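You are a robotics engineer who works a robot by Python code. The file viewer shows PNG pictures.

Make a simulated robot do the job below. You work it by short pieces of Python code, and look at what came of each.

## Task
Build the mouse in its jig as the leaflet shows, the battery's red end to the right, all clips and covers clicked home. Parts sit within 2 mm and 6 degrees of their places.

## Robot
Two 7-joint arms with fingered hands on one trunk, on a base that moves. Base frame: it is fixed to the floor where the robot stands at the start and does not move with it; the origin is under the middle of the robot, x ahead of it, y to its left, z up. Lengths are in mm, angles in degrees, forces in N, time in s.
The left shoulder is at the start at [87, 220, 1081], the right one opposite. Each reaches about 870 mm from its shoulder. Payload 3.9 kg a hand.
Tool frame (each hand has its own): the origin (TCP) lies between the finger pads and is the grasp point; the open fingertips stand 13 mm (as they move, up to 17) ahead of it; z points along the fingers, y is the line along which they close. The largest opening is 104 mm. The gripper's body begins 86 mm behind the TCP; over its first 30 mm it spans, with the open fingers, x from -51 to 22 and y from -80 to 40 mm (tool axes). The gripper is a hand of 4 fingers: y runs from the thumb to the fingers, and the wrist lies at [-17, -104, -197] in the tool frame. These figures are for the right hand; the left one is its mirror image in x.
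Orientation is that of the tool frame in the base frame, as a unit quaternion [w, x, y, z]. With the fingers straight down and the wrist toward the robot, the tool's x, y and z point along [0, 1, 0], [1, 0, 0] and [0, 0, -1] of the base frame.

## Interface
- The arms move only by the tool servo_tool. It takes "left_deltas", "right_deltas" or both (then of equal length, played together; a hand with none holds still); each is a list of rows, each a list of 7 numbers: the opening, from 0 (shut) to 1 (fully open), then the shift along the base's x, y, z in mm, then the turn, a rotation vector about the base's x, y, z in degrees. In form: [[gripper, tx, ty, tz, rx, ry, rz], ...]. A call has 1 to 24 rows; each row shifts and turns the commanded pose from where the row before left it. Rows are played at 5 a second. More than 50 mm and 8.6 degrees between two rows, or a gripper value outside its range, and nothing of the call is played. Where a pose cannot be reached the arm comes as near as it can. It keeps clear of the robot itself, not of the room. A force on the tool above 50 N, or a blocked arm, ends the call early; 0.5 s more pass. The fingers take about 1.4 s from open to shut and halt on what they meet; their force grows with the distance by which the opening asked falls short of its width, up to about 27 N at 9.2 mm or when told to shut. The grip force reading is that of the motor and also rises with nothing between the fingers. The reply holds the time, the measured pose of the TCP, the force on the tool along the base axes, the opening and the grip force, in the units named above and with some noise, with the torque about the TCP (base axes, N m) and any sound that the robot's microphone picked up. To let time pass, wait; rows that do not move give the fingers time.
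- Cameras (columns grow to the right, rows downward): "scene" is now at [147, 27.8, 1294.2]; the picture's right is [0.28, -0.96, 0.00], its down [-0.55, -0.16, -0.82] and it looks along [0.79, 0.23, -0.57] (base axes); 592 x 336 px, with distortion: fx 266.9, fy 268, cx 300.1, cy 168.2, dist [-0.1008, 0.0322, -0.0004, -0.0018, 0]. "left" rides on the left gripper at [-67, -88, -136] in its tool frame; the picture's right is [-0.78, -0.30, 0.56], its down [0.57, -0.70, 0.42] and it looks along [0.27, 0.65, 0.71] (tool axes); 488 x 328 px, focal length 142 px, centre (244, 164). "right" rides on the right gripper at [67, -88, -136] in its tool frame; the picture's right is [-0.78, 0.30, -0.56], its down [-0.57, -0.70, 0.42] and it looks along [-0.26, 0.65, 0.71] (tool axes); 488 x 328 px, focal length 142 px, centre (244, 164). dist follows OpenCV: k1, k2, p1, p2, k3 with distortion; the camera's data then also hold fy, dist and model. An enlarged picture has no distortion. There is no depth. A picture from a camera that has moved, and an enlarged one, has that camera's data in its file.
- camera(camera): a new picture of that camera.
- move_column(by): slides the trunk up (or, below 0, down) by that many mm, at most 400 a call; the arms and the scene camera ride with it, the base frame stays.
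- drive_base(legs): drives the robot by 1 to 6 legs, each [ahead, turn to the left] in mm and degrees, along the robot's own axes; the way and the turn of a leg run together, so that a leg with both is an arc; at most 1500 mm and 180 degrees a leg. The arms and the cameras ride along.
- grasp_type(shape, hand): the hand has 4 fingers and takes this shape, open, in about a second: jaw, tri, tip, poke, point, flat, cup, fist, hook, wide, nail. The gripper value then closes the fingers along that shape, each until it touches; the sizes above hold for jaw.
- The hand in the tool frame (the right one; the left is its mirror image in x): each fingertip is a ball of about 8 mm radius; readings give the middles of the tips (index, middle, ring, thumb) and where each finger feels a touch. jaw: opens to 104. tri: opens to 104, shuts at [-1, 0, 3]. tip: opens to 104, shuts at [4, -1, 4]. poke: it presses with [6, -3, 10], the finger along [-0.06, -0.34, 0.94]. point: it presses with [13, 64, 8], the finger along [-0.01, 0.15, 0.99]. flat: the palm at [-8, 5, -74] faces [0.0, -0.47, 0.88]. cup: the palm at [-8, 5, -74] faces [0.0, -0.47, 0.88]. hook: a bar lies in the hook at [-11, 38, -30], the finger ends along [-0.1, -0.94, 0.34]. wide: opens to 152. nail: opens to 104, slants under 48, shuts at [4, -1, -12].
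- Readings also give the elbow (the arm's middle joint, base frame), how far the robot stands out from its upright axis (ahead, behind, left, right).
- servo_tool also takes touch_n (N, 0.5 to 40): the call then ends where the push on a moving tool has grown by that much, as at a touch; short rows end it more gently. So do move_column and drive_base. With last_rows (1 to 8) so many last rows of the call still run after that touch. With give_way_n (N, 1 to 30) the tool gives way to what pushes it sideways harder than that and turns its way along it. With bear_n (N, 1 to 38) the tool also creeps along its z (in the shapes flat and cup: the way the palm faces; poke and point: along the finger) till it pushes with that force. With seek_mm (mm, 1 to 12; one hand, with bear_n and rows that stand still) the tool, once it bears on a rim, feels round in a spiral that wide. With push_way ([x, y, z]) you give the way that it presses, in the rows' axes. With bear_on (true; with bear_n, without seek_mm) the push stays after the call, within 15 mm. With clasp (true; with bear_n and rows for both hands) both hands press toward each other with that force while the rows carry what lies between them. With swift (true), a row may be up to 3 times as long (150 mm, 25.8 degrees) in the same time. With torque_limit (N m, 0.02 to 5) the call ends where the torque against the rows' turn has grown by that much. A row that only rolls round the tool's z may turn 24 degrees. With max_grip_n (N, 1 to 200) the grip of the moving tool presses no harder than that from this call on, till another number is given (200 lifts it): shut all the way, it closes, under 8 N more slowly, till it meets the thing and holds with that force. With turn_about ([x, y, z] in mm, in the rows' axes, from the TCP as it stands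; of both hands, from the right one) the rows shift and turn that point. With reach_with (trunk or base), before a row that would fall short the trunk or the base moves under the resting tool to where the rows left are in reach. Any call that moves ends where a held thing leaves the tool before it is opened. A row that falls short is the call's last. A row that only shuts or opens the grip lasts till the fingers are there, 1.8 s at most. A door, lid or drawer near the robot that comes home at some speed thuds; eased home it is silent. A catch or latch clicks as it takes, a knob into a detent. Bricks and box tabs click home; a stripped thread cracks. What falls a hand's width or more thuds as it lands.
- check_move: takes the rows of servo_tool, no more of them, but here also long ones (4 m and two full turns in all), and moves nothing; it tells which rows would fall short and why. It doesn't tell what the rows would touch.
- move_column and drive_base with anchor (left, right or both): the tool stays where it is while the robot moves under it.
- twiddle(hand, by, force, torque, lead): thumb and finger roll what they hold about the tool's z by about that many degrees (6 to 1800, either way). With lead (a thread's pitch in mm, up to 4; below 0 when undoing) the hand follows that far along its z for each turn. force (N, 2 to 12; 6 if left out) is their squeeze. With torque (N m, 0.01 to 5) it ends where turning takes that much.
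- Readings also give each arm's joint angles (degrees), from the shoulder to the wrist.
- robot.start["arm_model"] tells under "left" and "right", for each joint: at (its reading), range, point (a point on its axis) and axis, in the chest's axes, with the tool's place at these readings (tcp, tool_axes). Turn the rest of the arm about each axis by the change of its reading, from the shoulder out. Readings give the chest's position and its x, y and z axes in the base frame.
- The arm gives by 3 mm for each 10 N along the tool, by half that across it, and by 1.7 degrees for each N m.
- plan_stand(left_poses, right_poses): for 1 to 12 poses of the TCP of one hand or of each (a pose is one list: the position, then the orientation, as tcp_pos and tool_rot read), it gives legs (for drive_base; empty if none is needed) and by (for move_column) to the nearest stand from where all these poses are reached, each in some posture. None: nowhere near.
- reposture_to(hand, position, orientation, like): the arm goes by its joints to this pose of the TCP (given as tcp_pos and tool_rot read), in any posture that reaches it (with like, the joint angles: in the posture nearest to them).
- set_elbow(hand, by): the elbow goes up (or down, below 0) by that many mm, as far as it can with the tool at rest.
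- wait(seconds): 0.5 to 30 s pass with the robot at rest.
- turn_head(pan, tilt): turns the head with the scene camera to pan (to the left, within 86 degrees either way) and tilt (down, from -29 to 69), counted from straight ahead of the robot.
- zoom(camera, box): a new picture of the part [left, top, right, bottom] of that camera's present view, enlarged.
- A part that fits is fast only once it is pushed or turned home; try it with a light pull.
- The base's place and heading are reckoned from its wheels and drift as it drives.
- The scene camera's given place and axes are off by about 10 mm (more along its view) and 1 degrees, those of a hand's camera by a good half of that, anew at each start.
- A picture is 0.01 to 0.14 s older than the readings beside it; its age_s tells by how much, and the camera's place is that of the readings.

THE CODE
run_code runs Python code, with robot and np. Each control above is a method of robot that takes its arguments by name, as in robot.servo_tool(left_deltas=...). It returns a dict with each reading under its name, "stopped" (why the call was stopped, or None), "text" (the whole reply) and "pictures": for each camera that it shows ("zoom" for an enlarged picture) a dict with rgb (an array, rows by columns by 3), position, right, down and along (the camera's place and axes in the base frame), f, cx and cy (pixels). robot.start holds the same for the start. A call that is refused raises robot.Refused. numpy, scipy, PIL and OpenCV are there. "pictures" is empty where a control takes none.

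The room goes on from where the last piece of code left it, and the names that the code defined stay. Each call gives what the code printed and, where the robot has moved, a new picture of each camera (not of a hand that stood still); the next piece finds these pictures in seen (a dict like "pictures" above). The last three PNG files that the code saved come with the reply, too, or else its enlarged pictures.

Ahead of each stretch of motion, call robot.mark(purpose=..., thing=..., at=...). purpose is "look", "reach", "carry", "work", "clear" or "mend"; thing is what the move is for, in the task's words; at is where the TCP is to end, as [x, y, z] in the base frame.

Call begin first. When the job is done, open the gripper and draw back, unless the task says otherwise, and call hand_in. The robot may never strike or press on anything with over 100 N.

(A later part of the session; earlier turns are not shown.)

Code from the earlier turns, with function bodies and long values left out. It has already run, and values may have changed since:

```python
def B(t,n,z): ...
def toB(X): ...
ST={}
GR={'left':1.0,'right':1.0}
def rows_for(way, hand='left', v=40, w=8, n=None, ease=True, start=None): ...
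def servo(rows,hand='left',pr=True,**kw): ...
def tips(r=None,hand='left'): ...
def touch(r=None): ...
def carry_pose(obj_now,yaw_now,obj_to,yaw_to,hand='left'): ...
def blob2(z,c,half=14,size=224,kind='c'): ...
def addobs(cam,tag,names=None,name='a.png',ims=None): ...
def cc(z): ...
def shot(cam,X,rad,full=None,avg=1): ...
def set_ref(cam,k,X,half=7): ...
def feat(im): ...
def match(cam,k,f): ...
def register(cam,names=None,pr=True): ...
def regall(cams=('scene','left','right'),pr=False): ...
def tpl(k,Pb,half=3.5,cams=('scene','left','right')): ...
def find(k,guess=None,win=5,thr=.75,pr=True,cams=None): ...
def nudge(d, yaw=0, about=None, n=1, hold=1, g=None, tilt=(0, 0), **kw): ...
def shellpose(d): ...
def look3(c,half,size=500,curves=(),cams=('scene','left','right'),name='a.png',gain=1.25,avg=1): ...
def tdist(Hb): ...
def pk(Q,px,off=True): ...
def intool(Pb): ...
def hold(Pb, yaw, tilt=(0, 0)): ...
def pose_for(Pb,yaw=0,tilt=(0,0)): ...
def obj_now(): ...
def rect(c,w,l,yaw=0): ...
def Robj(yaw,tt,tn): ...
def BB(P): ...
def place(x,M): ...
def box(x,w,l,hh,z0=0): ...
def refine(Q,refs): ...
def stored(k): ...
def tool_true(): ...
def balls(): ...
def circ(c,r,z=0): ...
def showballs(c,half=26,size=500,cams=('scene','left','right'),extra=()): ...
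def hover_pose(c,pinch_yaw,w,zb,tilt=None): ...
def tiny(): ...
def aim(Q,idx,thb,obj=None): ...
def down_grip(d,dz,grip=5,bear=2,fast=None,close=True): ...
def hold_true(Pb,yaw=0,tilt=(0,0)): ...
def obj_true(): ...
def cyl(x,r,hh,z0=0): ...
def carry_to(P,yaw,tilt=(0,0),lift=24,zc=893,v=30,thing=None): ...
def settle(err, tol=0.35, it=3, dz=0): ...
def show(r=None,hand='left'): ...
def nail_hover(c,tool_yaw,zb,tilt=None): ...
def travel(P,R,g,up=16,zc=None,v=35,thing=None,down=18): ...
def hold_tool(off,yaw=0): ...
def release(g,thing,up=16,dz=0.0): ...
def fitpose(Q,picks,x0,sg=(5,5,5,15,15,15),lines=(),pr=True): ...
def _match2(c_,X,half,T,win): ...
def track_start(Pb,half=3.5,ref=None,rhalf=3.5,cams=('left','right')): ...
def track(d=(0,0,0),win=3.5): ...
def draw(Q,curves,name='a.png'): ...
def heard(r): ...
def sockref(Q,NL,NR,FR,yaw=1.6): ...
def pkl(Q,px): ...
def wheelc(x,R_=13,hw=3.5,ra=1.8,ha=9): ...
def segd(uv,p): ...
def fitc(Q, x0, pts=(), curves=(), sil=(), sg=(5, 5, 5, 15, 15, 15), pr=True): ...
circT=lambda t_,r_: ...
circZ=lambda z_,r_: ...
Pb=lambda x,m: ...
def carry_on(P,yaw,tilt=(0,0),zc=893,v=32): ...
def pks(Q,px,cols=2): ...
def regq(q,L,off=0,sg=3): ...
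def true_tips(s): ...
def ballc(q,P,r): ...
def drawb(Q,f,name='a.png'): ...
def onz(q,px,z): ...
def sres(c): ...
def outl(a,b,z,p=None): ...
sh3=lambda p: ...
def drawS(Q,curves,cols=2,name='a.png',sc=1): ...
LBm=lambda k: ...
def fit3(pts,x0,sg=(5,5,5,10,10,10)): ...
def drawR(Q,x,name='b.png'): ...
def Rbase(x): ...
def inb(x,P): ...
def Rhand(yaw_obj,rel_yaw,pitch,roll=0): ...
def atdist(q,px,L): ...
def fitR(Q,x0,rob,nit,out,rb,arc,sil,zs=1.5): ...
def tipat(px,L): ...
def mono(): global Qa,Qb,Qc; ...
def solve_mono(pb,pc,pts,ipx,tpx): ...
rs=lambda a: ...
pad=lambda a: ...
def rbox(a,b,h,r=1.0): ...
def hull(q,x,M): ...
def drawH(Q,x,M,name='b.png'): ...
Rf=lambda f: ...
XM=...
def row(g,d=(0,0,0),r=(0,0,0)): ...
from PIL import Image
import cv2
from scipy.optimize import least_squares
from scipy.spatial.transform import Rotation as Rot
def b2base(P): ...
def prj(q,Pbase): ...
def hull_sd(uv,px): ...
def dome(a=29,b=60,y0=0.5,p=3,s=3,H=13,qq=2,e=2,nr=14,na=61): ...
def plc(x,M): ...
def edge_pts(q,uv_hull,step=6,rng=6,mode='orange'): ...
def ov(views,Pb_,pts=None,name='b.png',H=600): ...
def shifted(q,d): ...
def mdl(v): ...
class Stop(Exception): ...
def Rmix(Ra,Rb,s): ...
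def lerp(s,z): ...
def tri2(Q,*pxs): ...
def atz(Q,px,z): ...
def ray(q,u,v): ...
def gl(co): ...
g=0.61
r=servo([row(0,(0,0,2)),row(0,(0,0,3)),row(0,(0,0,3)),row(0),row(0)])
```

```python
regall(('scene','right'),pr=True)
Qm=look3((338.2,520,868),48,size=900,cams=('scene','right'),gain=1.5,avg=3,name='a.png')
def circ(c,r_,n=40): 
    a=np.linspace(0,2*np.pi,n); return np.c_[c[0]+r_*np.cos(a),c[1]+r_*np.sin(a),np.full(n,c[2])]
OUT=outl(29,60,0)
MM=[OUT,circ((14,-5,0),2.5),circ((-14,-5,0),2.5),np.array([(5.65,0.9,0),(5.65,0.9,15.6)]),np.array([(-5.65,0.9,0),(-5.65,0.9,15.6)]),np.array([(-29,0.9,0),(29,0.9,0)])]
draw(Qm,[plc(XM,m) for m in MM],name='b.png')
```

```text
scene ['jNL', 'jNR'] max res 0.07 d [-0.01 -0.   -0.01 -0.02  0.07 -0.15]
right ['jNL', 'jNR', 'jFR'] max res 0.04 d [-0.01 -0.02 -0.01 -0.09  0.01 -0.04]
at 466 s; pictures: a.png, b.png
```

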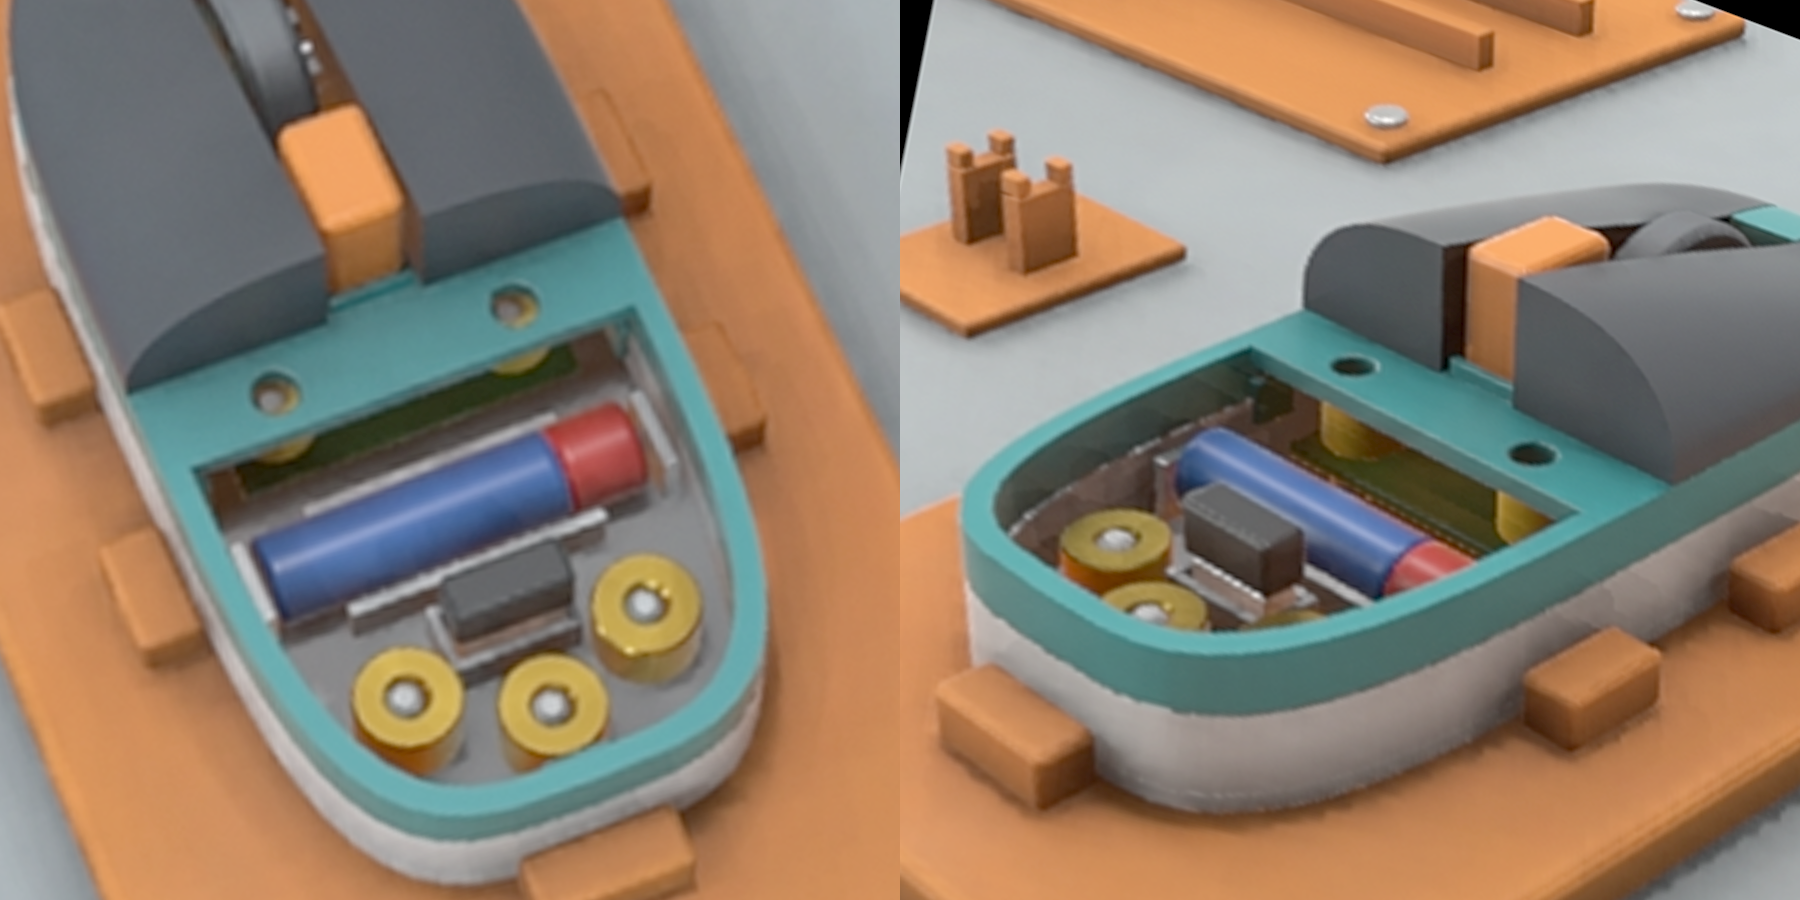

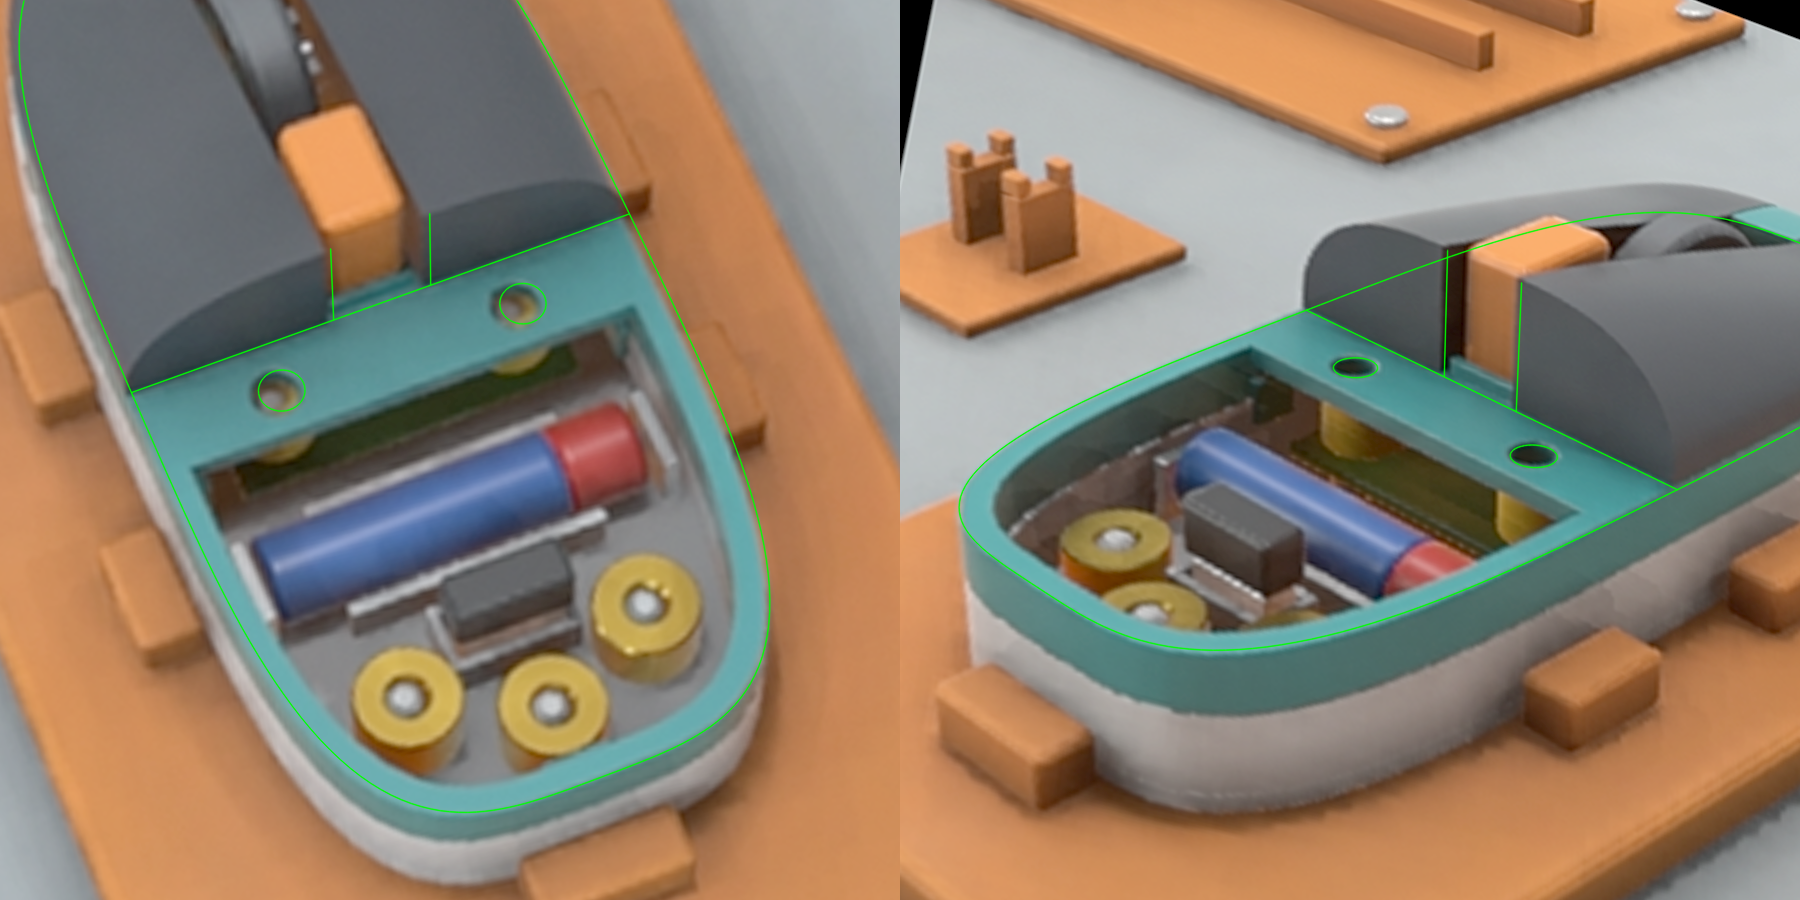

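```python
def cdist(uv,px):
    a=uv[:-1];d=uv[1:]-a; out=[]
    for p in px:
        s_=np.clip(((p-a)*d).sum(1)/((d*d).sum(1)+1e-12),0,1); e=p-(a+s_[:,None]*d); k=np.argmin((e*e).sum(1))
        out.append(np.sign(d[k,0]*e[k,1]-d[k,1]*e[k,0])*np.hypot(*e[k]))
    return np.array(out)
def fit6(Q,x0,pts=(),curves=(),sg=(9,9,9,20,20,20),pr=True,offs=None):
    S=Q[0]['rgb'].shape[1]; x0=np.array(x0,float)
    def res(x):
        out=[]
        for m,px in pts:
            i=int(px[0]//S); q=Q[i]; P=plc(x,np.array([m],float)); k=np.linalg.norm(P[0]-q['position'])/q['f']
            out+=list((prj(q,P)[0]-[px[0]-i*S,px[1]]-(offs[i] if offs else 0))*k)
        for m,pxs in curves:
            pxs=np.array(pxs,float); i=int(pxs[0,0]//S); q=Q[i]; P=plc(x,m); k=np.linalg.norm(P.mean(0)-q['position'])/q['f']
            out+=list(cdist(prj(q,P),pxs-[i*S,0]+(offs[i] if offs else 0))*k)
        return np.r_[np.array(out)/0.2,(x-x0)/np.array(sg)]
    s=least_squares(res,x0,loss='soft_l1',f_scale=1.5)
    if pr:
        cov=np.linalg.inv(s.jac.T@s.jac); print('x',np.round(s.x,2),'rms',np.sqrt(np.mean(s.fun[:-6]**2)).round(2)*0.2,'sd',np.sqrt(np.diag(cov)).round(2))
    return s.x
pts=[((-14,-5,0),(276,393)),((14,-5,0),(515,305)),((-14,-5,0),(1354,366)),((14,-5,0),(1533,454)),
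((-5.65,.9,0),(328,321)),((5.65,.9,0),(424,285)),((-5.65,.9,15.6),(325,252)),((5.65,.9,15.6),(423,216)),
((-5.65,.9,0),(1441,369)),((5.65,.9,0),(1513,407)),((-5.65,.9,15.6),(1443,247)),((5.65,.9,15.6),(1518,277))]
cur=[(OUT,[(660,293),(700,378),(735,462),(760,550),(765,610),(740,690),(690,735),(600,778),(520,806),(450,812),(390,792),(320,728),(250,627)]),
     (OUT,[(1250,333),(1150,376),(1050,425),(985,470),(961,510),(980,550),(1050,601),(1130,641),(1210,654),(1320,638),(1450,591),(1580,534)])]
XM2=fit6(Qm,XM,pts,cur,sg=(3,3,3,3,.5,.5))
print(XM)
for nm,a,b in (('rear-inner L bot',(328,321),(1441,369)),('R bot',(424,285),(1513,407)),('outer L',(127,391),(1304,309)),('outer R',(623,217),(1672,484))):
    P,e=tri2(Qm,a,b); print(nm,np.round(P-XM2[:3],2),e)
register('scene',['tFL','tFR','tNL','tNR']); register('left',['tFL','tFR','tNL','tNR']); register('right',['jNL','jNR','tNR','tFR','tFL'])
Q=look3((98.5,660,860),42,size=640,gain=1.6,avg=2,name='a.png')
```

```text
x [337.57 538.91 867.82   0.75   0.25  -0.42] rms 0.30400000000000005 sd [0.07 0.07 0.1  0.21 0.16 0.18]
[338.21226124 538.58252348 867.89344845  -0.01161618  -0.49334342  -0.03832929]
rear-inner L bot [-5.61  0.49  0.69] 0.19
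R bot [5.64 0.74 0.25] 0.04
outer L [-28.75   0.76   0.01] 0.12
outer R [28.9   0.42  0.36] 0.16
scene ['tFL', 'tFR', 'tNL', 'tNR'] max res 0.12 d [ 0.01  0.01  0.01  0.   -0.1   0.15]
left ['tFL', 'tNL'] max res 0.02 d [-0.02 -0.01 -0.01  0.23  0.19 -0.35]
right ['jNR', 'tNR'] max res 0.00 d [ 0.    0.01  0.01  0.12 -0.1   0.12]
at 466 s; pictures: a.png
```

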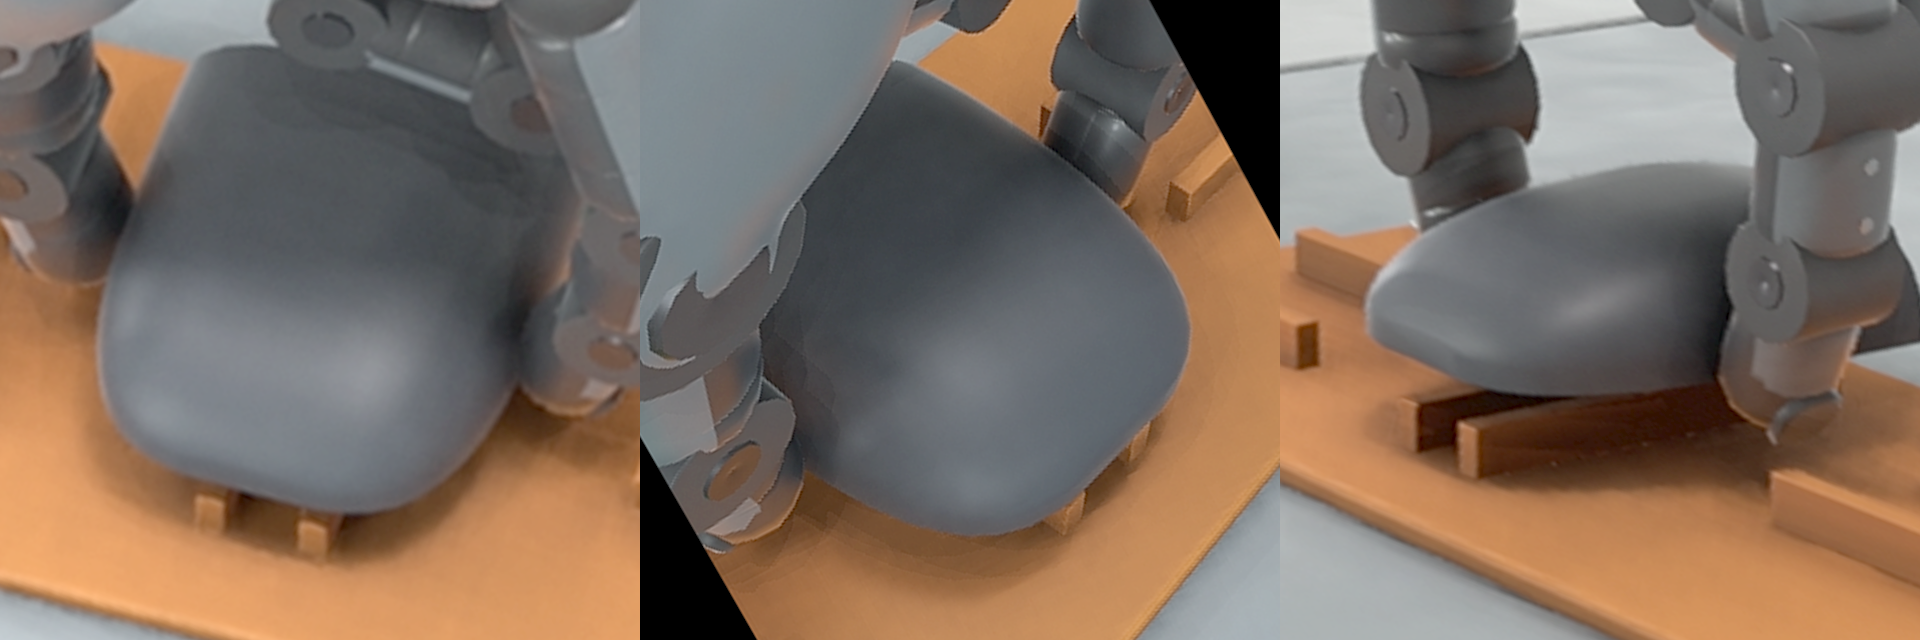

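```python
HALF=OUT[OUT[:,1]<=0.01]; 
ang=np.arctan2(HALF[:,0],-HALF[:,1]); HALF=HALF[np.argsort(ang)]
SK=HALF+[0,0,3.5]
cur=[(HALF,[(120,425),(160,461),(220,486),(290,504),(350,513),(400,507),(450,478),(490,425),(512,385)]),
(SK,[(150,160),(180,85),(110,285)]),
(HALF,[(810,476),(860,501),(920,526),(970,535),(1020,530),(1060,510)]),
(HALF,[(1368,332),(1400,354),(1450,375),(1500,390),(1560,396),(1640,393),(1710,385),(1865,355),(1910,346)])]
xh=fit6(Q,[98.5,690.8,858,0,0,0],(),cur)
draw(Q,[plc(xh,HALF),plc(xh,SK)],name='b.png')
print(toB(ST['left'][0]))
```

```text
x [ 98.41 692.19 858.    -0.88  -0.12  -0.23] rms 0.264 sd [0.23 0.13 0.32 0.51 0.33 0.38]
[102.05910172 669.16739293 862.8       ]
at 466 s; pictures: b.png
```

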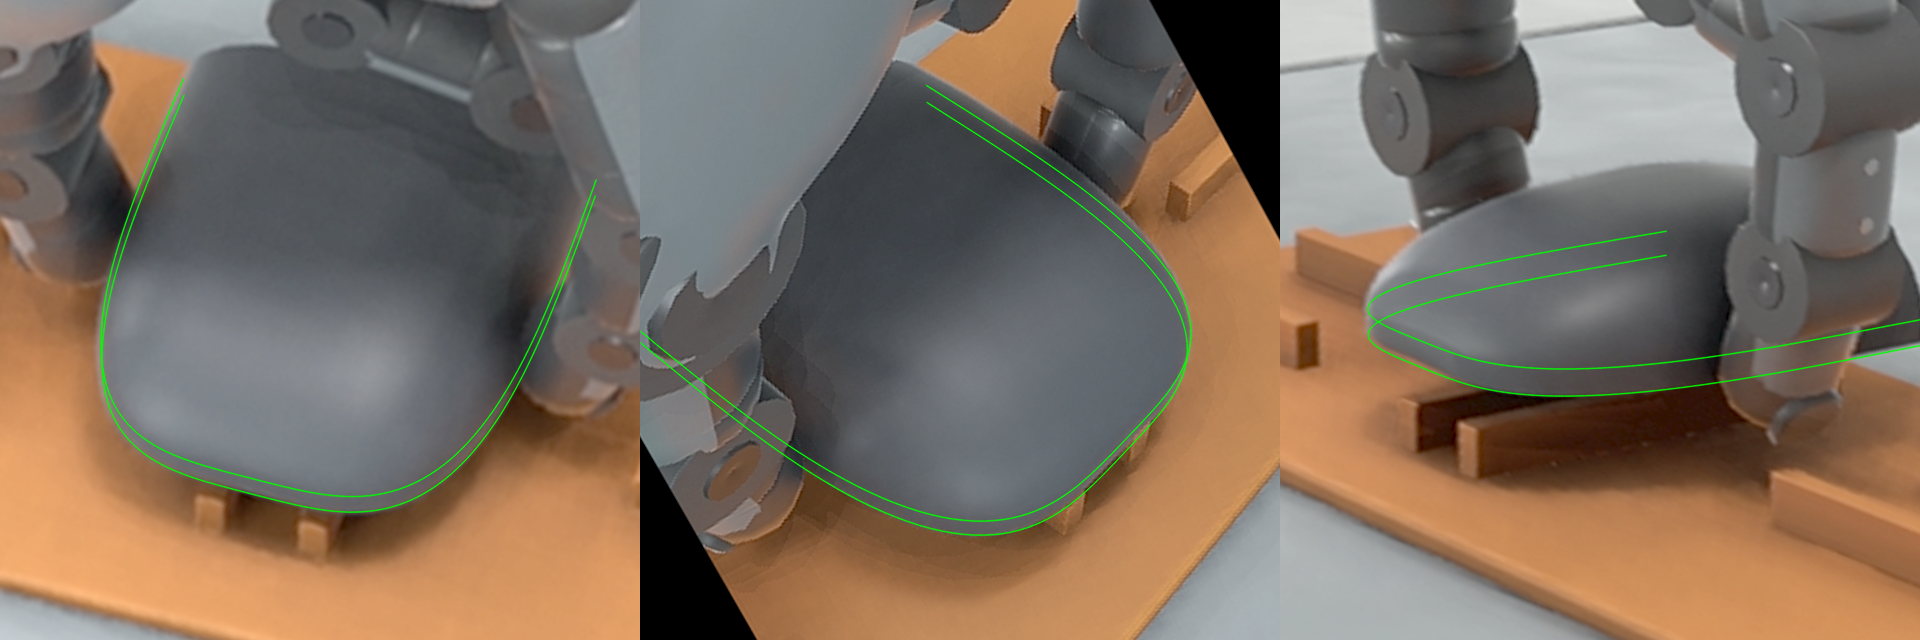

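```python
p0,R0_=ST['left']; b0=toB(p0)
tgt=np.array([337.6,533.7,879.0]); dyaw=1.3
Rz=Rot.from_euler('z',dyaw,degrees=True).as_matrix()
R1=Rz@R0_; P1=B(*tgt)+Rz@(p0-B(*xh[:3])); b1=toB(P1); dz=b0[2]-xh[2]
def lp(s,z,dn=0):
    p=b0+(b1-b0)*s; return B(p[0],p[1]+dn,z+dz)
way=[(lp(0.01,870),R0_,0),(lp(0.12,888),Rmix(R0_,R1,.1),0),(lp(0.5,899,-6),Rmix(R0_,R1,.5),0),(lp(0.88,898,-7),Rmix(R0_,R1,.9),0),(lp(0.99,889,-1.5),R1,0),(P1,R1,0)]
rows=[list(map(float,r_)) for r_ in rows_for(way,v=22,w=8)]
print(len(rows),np.round(b1,1)); print(np.round(np.array(rows)[:,:4],1).tolist())
print(robot.check_move(left_deltas=rows[:24])['text'][:200])
```

```text
17 [341.8 510.8 883.8]
[[0.0, 0.1, -1.0, 6.7], [0.0, 0.7, -6.4, 11.0], [0.0, 2.2, -19.9, 10.5], [0.0, 1.7, -19.7, 4.2], [0.0, 1.3, -20.2, 3.1], [0.0, 1.1, -20.8, 2.5], [0.0, 1.1, -21.2, 1.8], [0.0, 1.2, -21.2, 1.0], [0.0, 1.5, -20.9, 0.2], [0.0, 1.4, -20.9, -0.0], [0.0, 1.4, -21.1, -0.1], [0.0, 1.7, -21.0, -0.2], [0.0, 2.4, -20.6, -0.3], [0.0, 3.4, -20.0, -0.4], [0.0, 5.3, -22.2, -4.3], [0.0, 3.3, -7.7, -7.7], [0.0, 0.7, -0.9, -6.9]]
every row is in reach
left fingertips at the last pose, as now bent (base frame): [[627.0, 36.0, 882.0], [617.0, 74.0, 943.0], [627.0, 90.0, 950.0], [584.0, 89.0, 883.0]]
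at 466 s; pictures: scene
```

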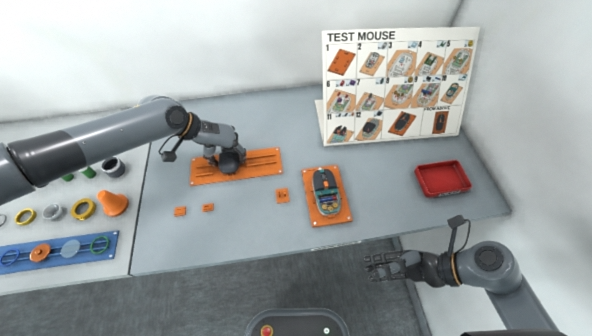

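```python
robot.mark(purpose='carry',thing='palm cover',at=[float(a) for a in B(b1[0],b1[1]+5,b1[2]-11)])
r=servo(rows+[row(0)]); heard(r); touch(r); tips()
regall(('scene','right'),pr=True); register('left',['jFL','jFR','jNL','jNR'])
Q=look3((337.6,512,875),48,size=640,gain=1.5,avg=2,name='a.png')
```

```text
t469.4 tcp [340.4 510.7 885.5] yaw -81.7 tilt [0.4 0.1] F [-0.8  0.1 -0.3] w 51.0 g 5.9 cz 1267.8  
HEARD: []
['left_touch: [[-9.2, 25.3, 5.0], -, -, [0.8, -31.1, 4.2]]']
tool idx [-10.   30.8   4.9] thb [  0.  -37.2   2.9] | idx [372.4 505.3 880.8] thb [303.6 505.3 882.3] mid [337.99 505.26 881.57] pinch yaw -90.0
scene ['jNL', 'jNR'] max res 0.01 d [-0.01 -0.    0.   -0.06  0.14 -0.06]
right ['jNL', 'jNR', 'jFR'] max res 0.02 d [-0.    0.01 -0.02 -0.14  0.1  -0.04]
left ['jFL', 'jNL', 'jNR'] max res 0.06 d [ 0.01  0.   -0.   -0.21 -1.04  0.18]
at 469 s; pictures: scene, left, a.png
```

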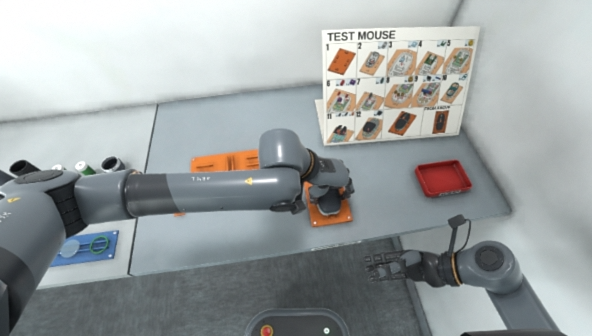

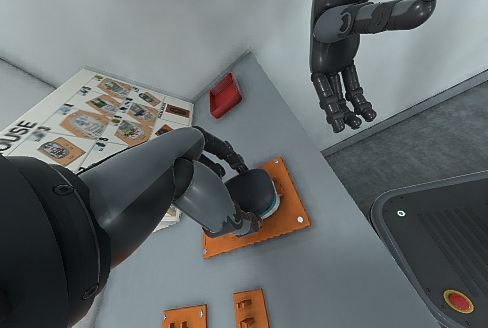

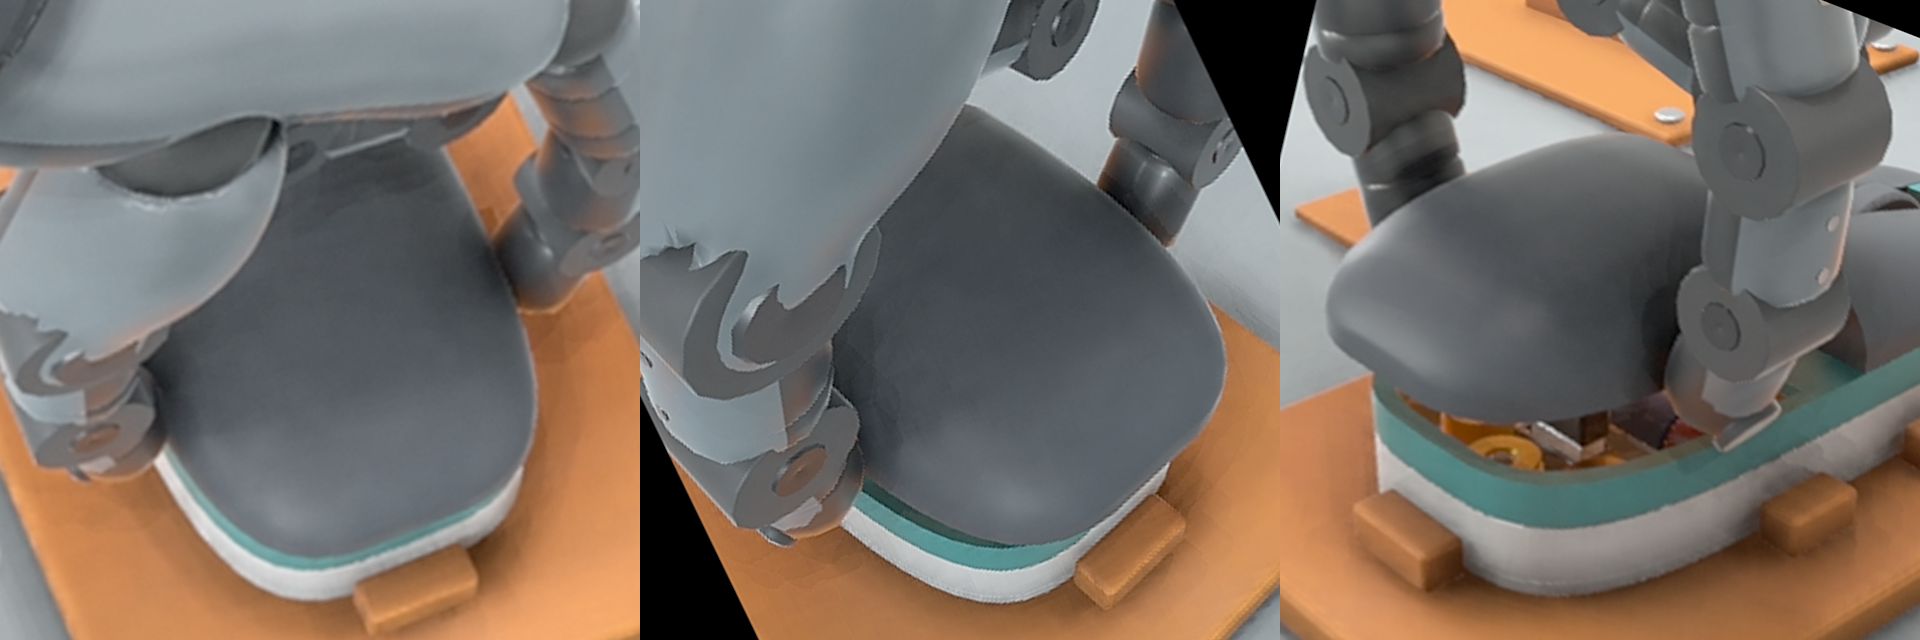

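```python
Q=look3((337,508,877),42,size=900,gain=1.6,avg=3,name='c.png')
xg=np.array([336.5,533.5,881,0.5,0,0])
def ovc(Q,curves,cols=None,names=('a.png','b.png','c.png'),idx=None):
    for j,i in enumerate(idx or range(len(Q))):
        q=Q[i]; im=np.ascontiguousarray(q['rgb']).copy()
        for k,cv_ in enumerate(curves):
            cv2.polylines(im,[np.round(prj(q,cv_)*16).astype(np.int32)],False,(cols[k] if cols else (0,255,0)),1,cv2.LINE_AA,4)
        Image.fromarray(im).save(names[j])
ovc(Q,[])
```

```text
at 469 s; pictures: a.png, b.png, c.png
```

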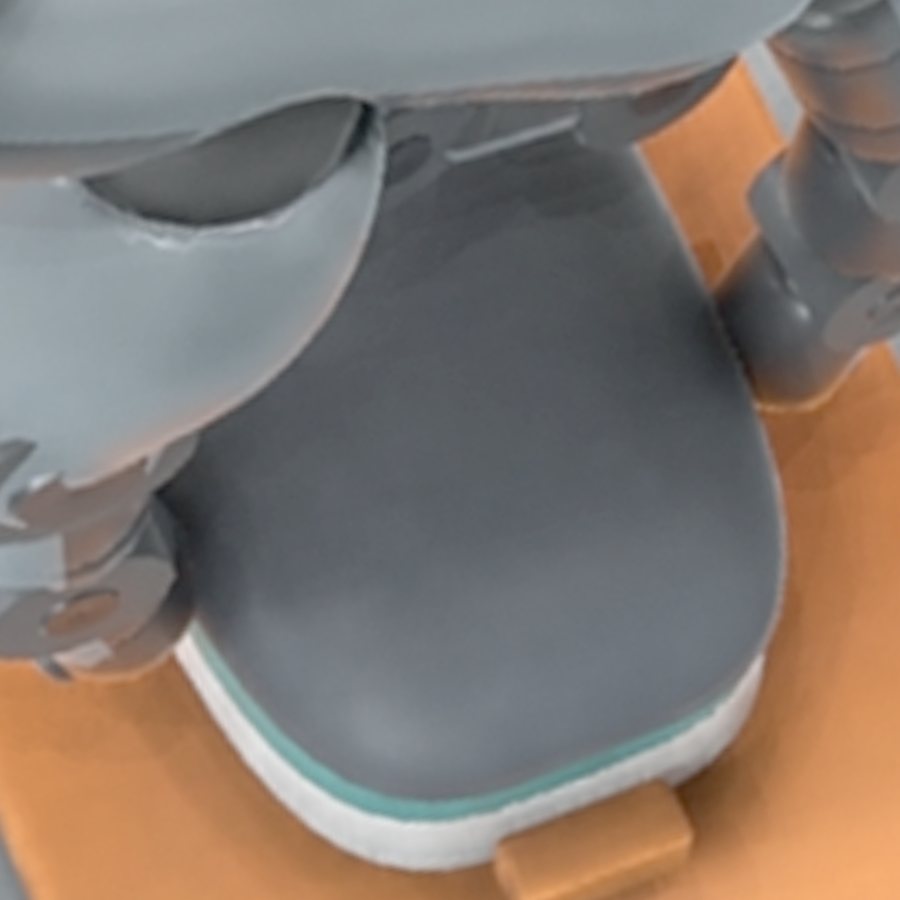

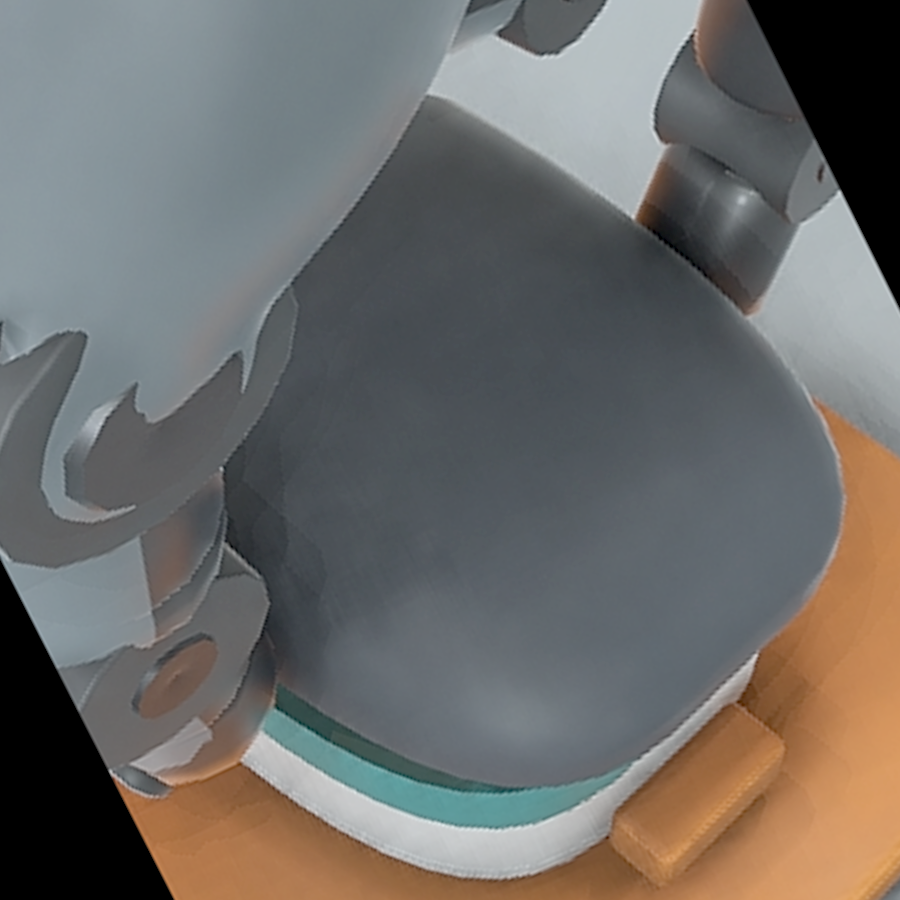

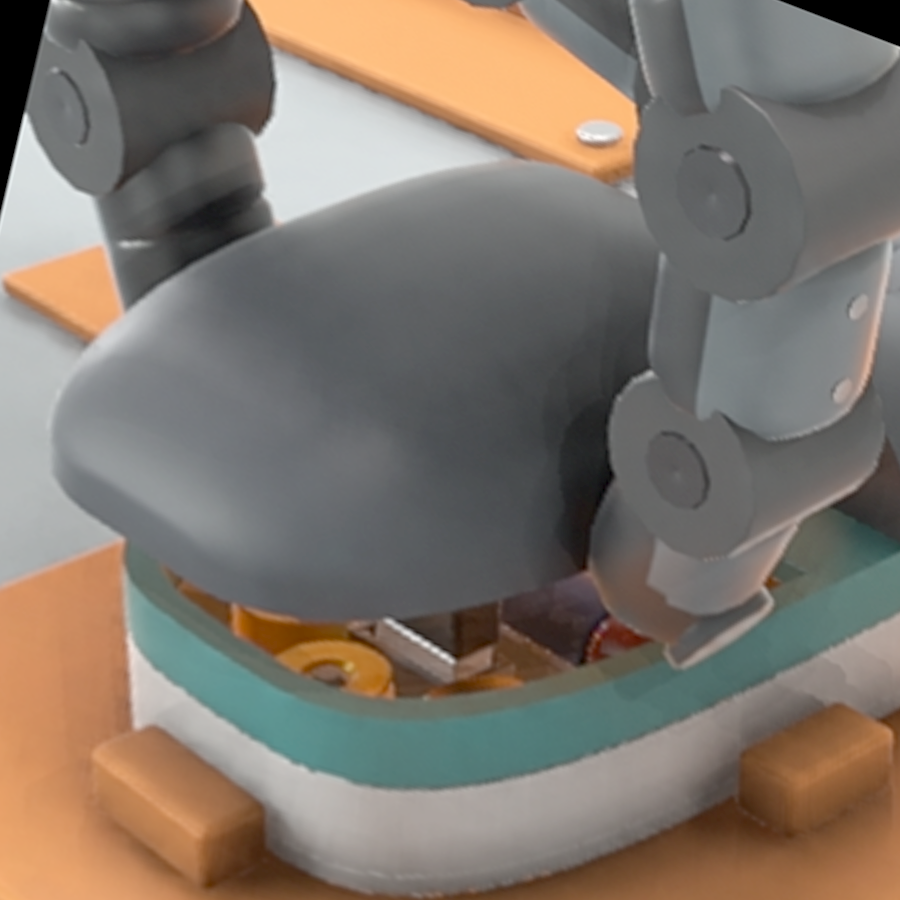

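```python
from scipy.ndimage import map_coordinates
def snap(Q,i,pxs,rng=5,sig=1.2):
    img=cv2.GaussianBlur(Q[i]['rgb'].astype(np.float32),(0,0),sig); P=np.array(pxs,float); S=img.shape[1]
    T=np.gradient(P,axis=0); T/=np.linalg.norm(T,axis=1)[:,None]; N=np.c_[T[:,1],-T[:,0]]; u=np.arange(-rng,rng+.01,.25); out=[]
    for p_,n_,t_ in zip(P,N,T):
        acc=0
        for w_ in np.linspace(-5,5,7):
            pp=p_+w_*t_+u[:,None]*n_
            acc=acc+np.array([map_coordinates(img[...,k],[pp[:,1],pp[:,0]],order=1,mode='nearest') for k in range(3)]).T
        gr=np.linalg.norm(np.gradient(acc,axis=0),axis=1)*np.exp(-(u/rng)**2/1.5); k=np.argmax(gr)
        out.append(p_+u[k]*n_+[i*S,0])
    return np.array(out)
cb=[snap(Q,0,[(203,623),(240,683),(280,735),(330,772),(380,793),(430,801),(490,793),(560,768),(640,734),(700,709),(750,668)],3),
snap(Q,1,[(285,686),(330,712),(390,745),(450,771),(510,786),(570,783),(620,765),(680,718),(750,657),(810,597)],4),
snap(Q,2,[(56,478),(70,500),(120,534),(170,569),(240,604),(300,618),(380,619),(460,608),(530,589),(580,574)],4)]
sk=snap(Q,0,[(783,560),(781,500),(770,440),(700,270),(670,210),(642,153)],4)
xh=fit6(Q,xg,(),[(HALF,c_) for c_ in cb]+[(HALF+[0,0,5]-HALF*[0.006,0,0],sk)],sg=(5,5,5,2,1,1))
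# frame: lower edge of the teal band, and its upper edge in the side view
fb=[snap(Q,0,[(200,648),(240,708),(290,763),(350,802),(420,821),(490,812),(570,780),(650,746),(700,721)],4),
snap(Q,1,[(272,738),(330,777),(400,812),(480,828),(550,818),(600,790)],4),
snap(Q,2,[(145,655),(200,704),(280,756),(350,781),(420,789),(520,778),(620,746),(720,703),(850,640)],4)]
ft=snap(Q,2,[(140,588),(200,637),(280,686),(350,711),(420,719),(520,708),(610,683)],4)
for hb in (5.5,6,6.5):
    xm=fit6(Q,XM2,(),[(OUT-[0,0,hb],c_) for c_ in fb]+[(OUT,ft)],sg=(2,2,2,1,.3,.3))
print(XM2)
ovc(Q,[plc(xh,HALF),plc(xh,HALF+[0,0,5]),plc(XM2,OUT),plc(XM2,OUT-[0,0,6])],[(0,255,0),(0,160,0),(255,0,0),(255,0,255)])
```

```text
x [335.89 532.98 878.36   0.56  -0.83  -0.14] rms 0.17400000000000002 sd [0.2  0.13 0.49 0.37 0.54 0.49]
x [337.73 538.98 865.96   0.04  -0.59  -0.59] rms 0.522 sd [0.34 0.15 0.34 0.6  0.44 0.32]
x [337.66 539.02 866.41   0.18  -0.52  -0.56] rms 0.36600000000000005 sd [0.33 0.13 0.32 0.56 0.39 0.3 ]
x [337.51 539.11 866.86   0.47  -0.34  -0.46] rms 0.23199999999999998 sd [0.3  0.12 0.27 0.5  0.32 0.28]
[337.56640386 538.91284969 867.82009302   0.75259331   0.24583837  -0.42003052]
at 469 s; pictures: a.png, b.png, c.png
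```

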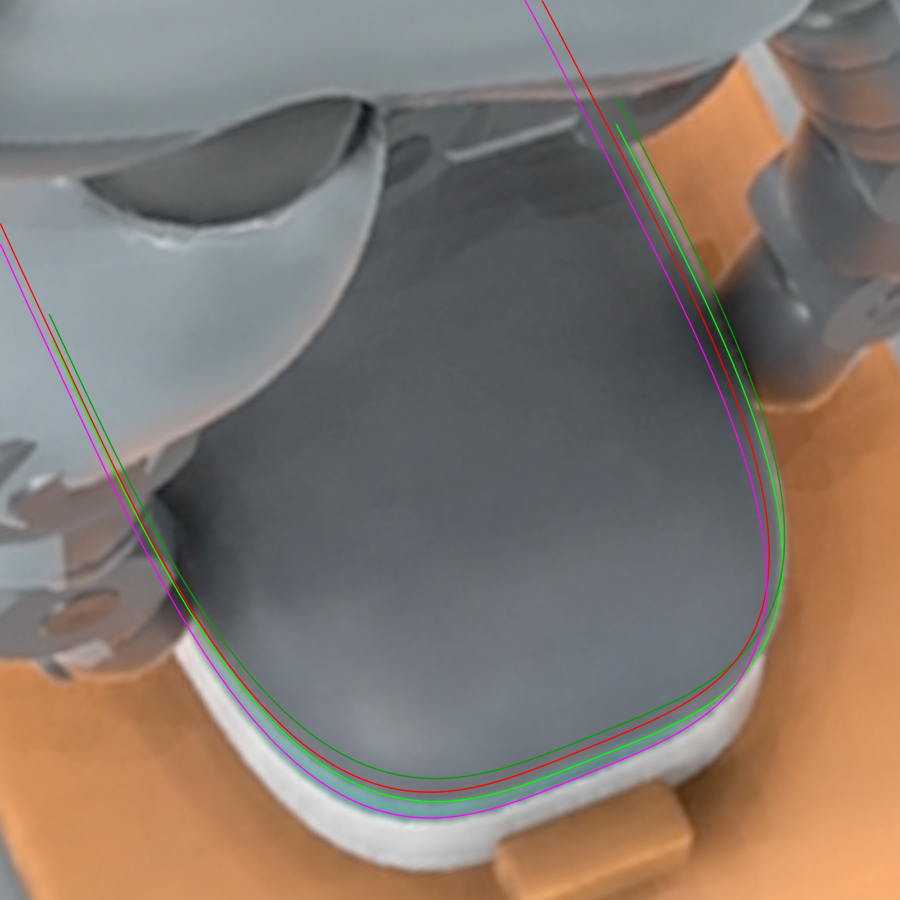

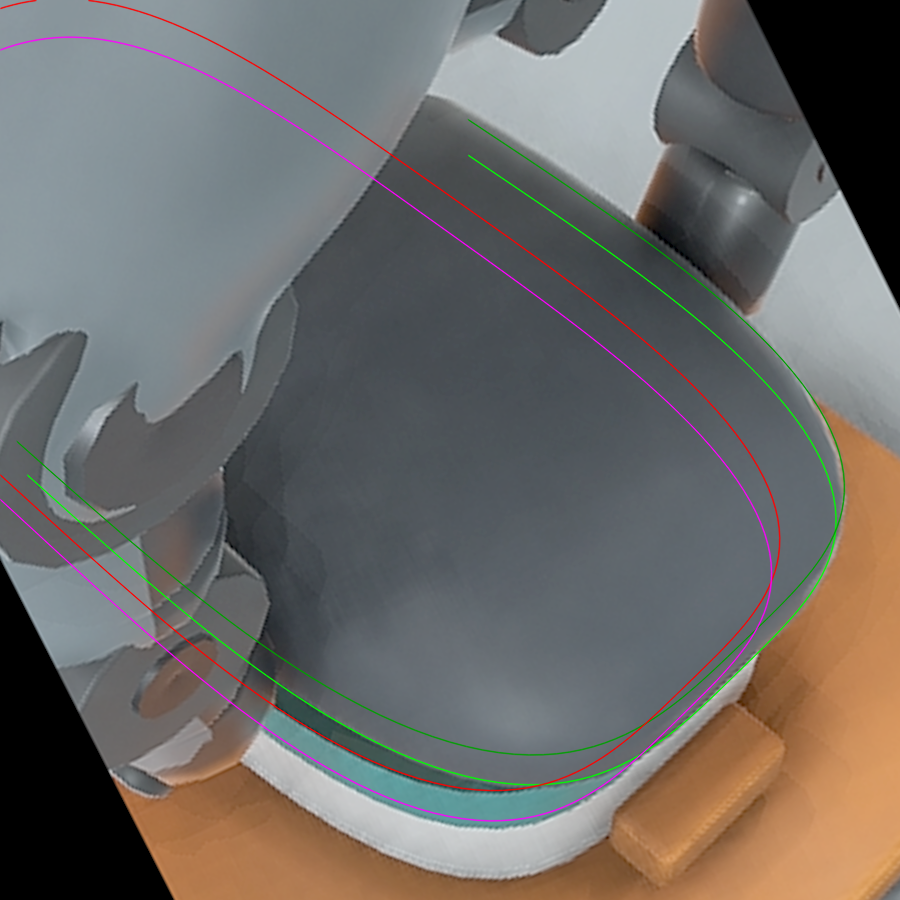

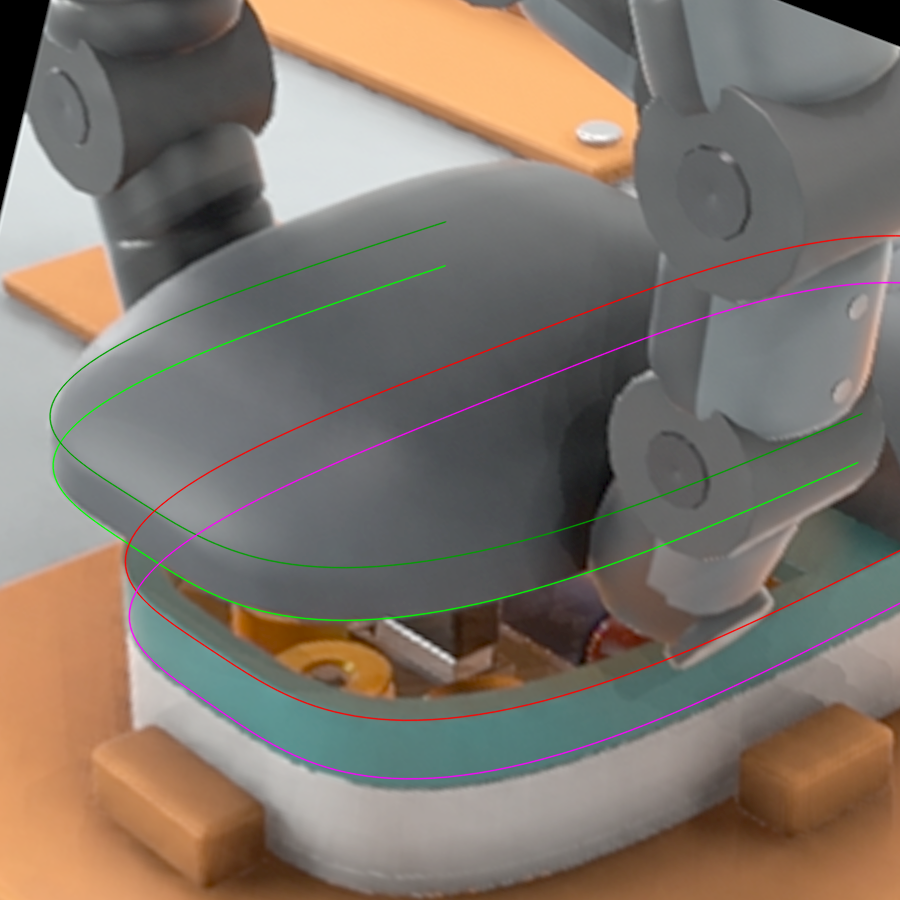

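```python
D=np.array([1.65,5.6,-5.2])
r=servo([row(0,D*w_,(0.6*w_,0,0.1*w_)) for w_ in (0.3,0.35,0.25,0.1)]+[row(0)],touch_n=2); touch(r)
register('left',['jFL','jFR','jNL','jNR'])
Q=look3((337.5,512,872),42,size=900,gain=1.6,avg=3,name='c.png')
xg=xh+np.r_[D+[0,0,0.25],0.1,0.6,0]
ovc(Q,[plc(xg,HALF),plc(XM2,OUT-[0,0,7])],[(0,255,0),(255,0,255)])
```

```text
t470.5 tcp [343.  516.3 880.8] yaw -81.1 tilt [0.4 0.7] F [ 0.5 -0.7 -0.1] w 51.0 g 6.0 cz 1267.7  
['left_touch: [[-8.8, 24.9, 5.2], -, -, [-0.2, -31.3, 4.5]]']
left ['jFL', 'jNL', 'jNR'] max res 0.08 d [ 0.   -0.    0.   -0.26 -2.41 -0.07]
at 471 s; pictures: scene, left, a.png, b.png, c.png
```

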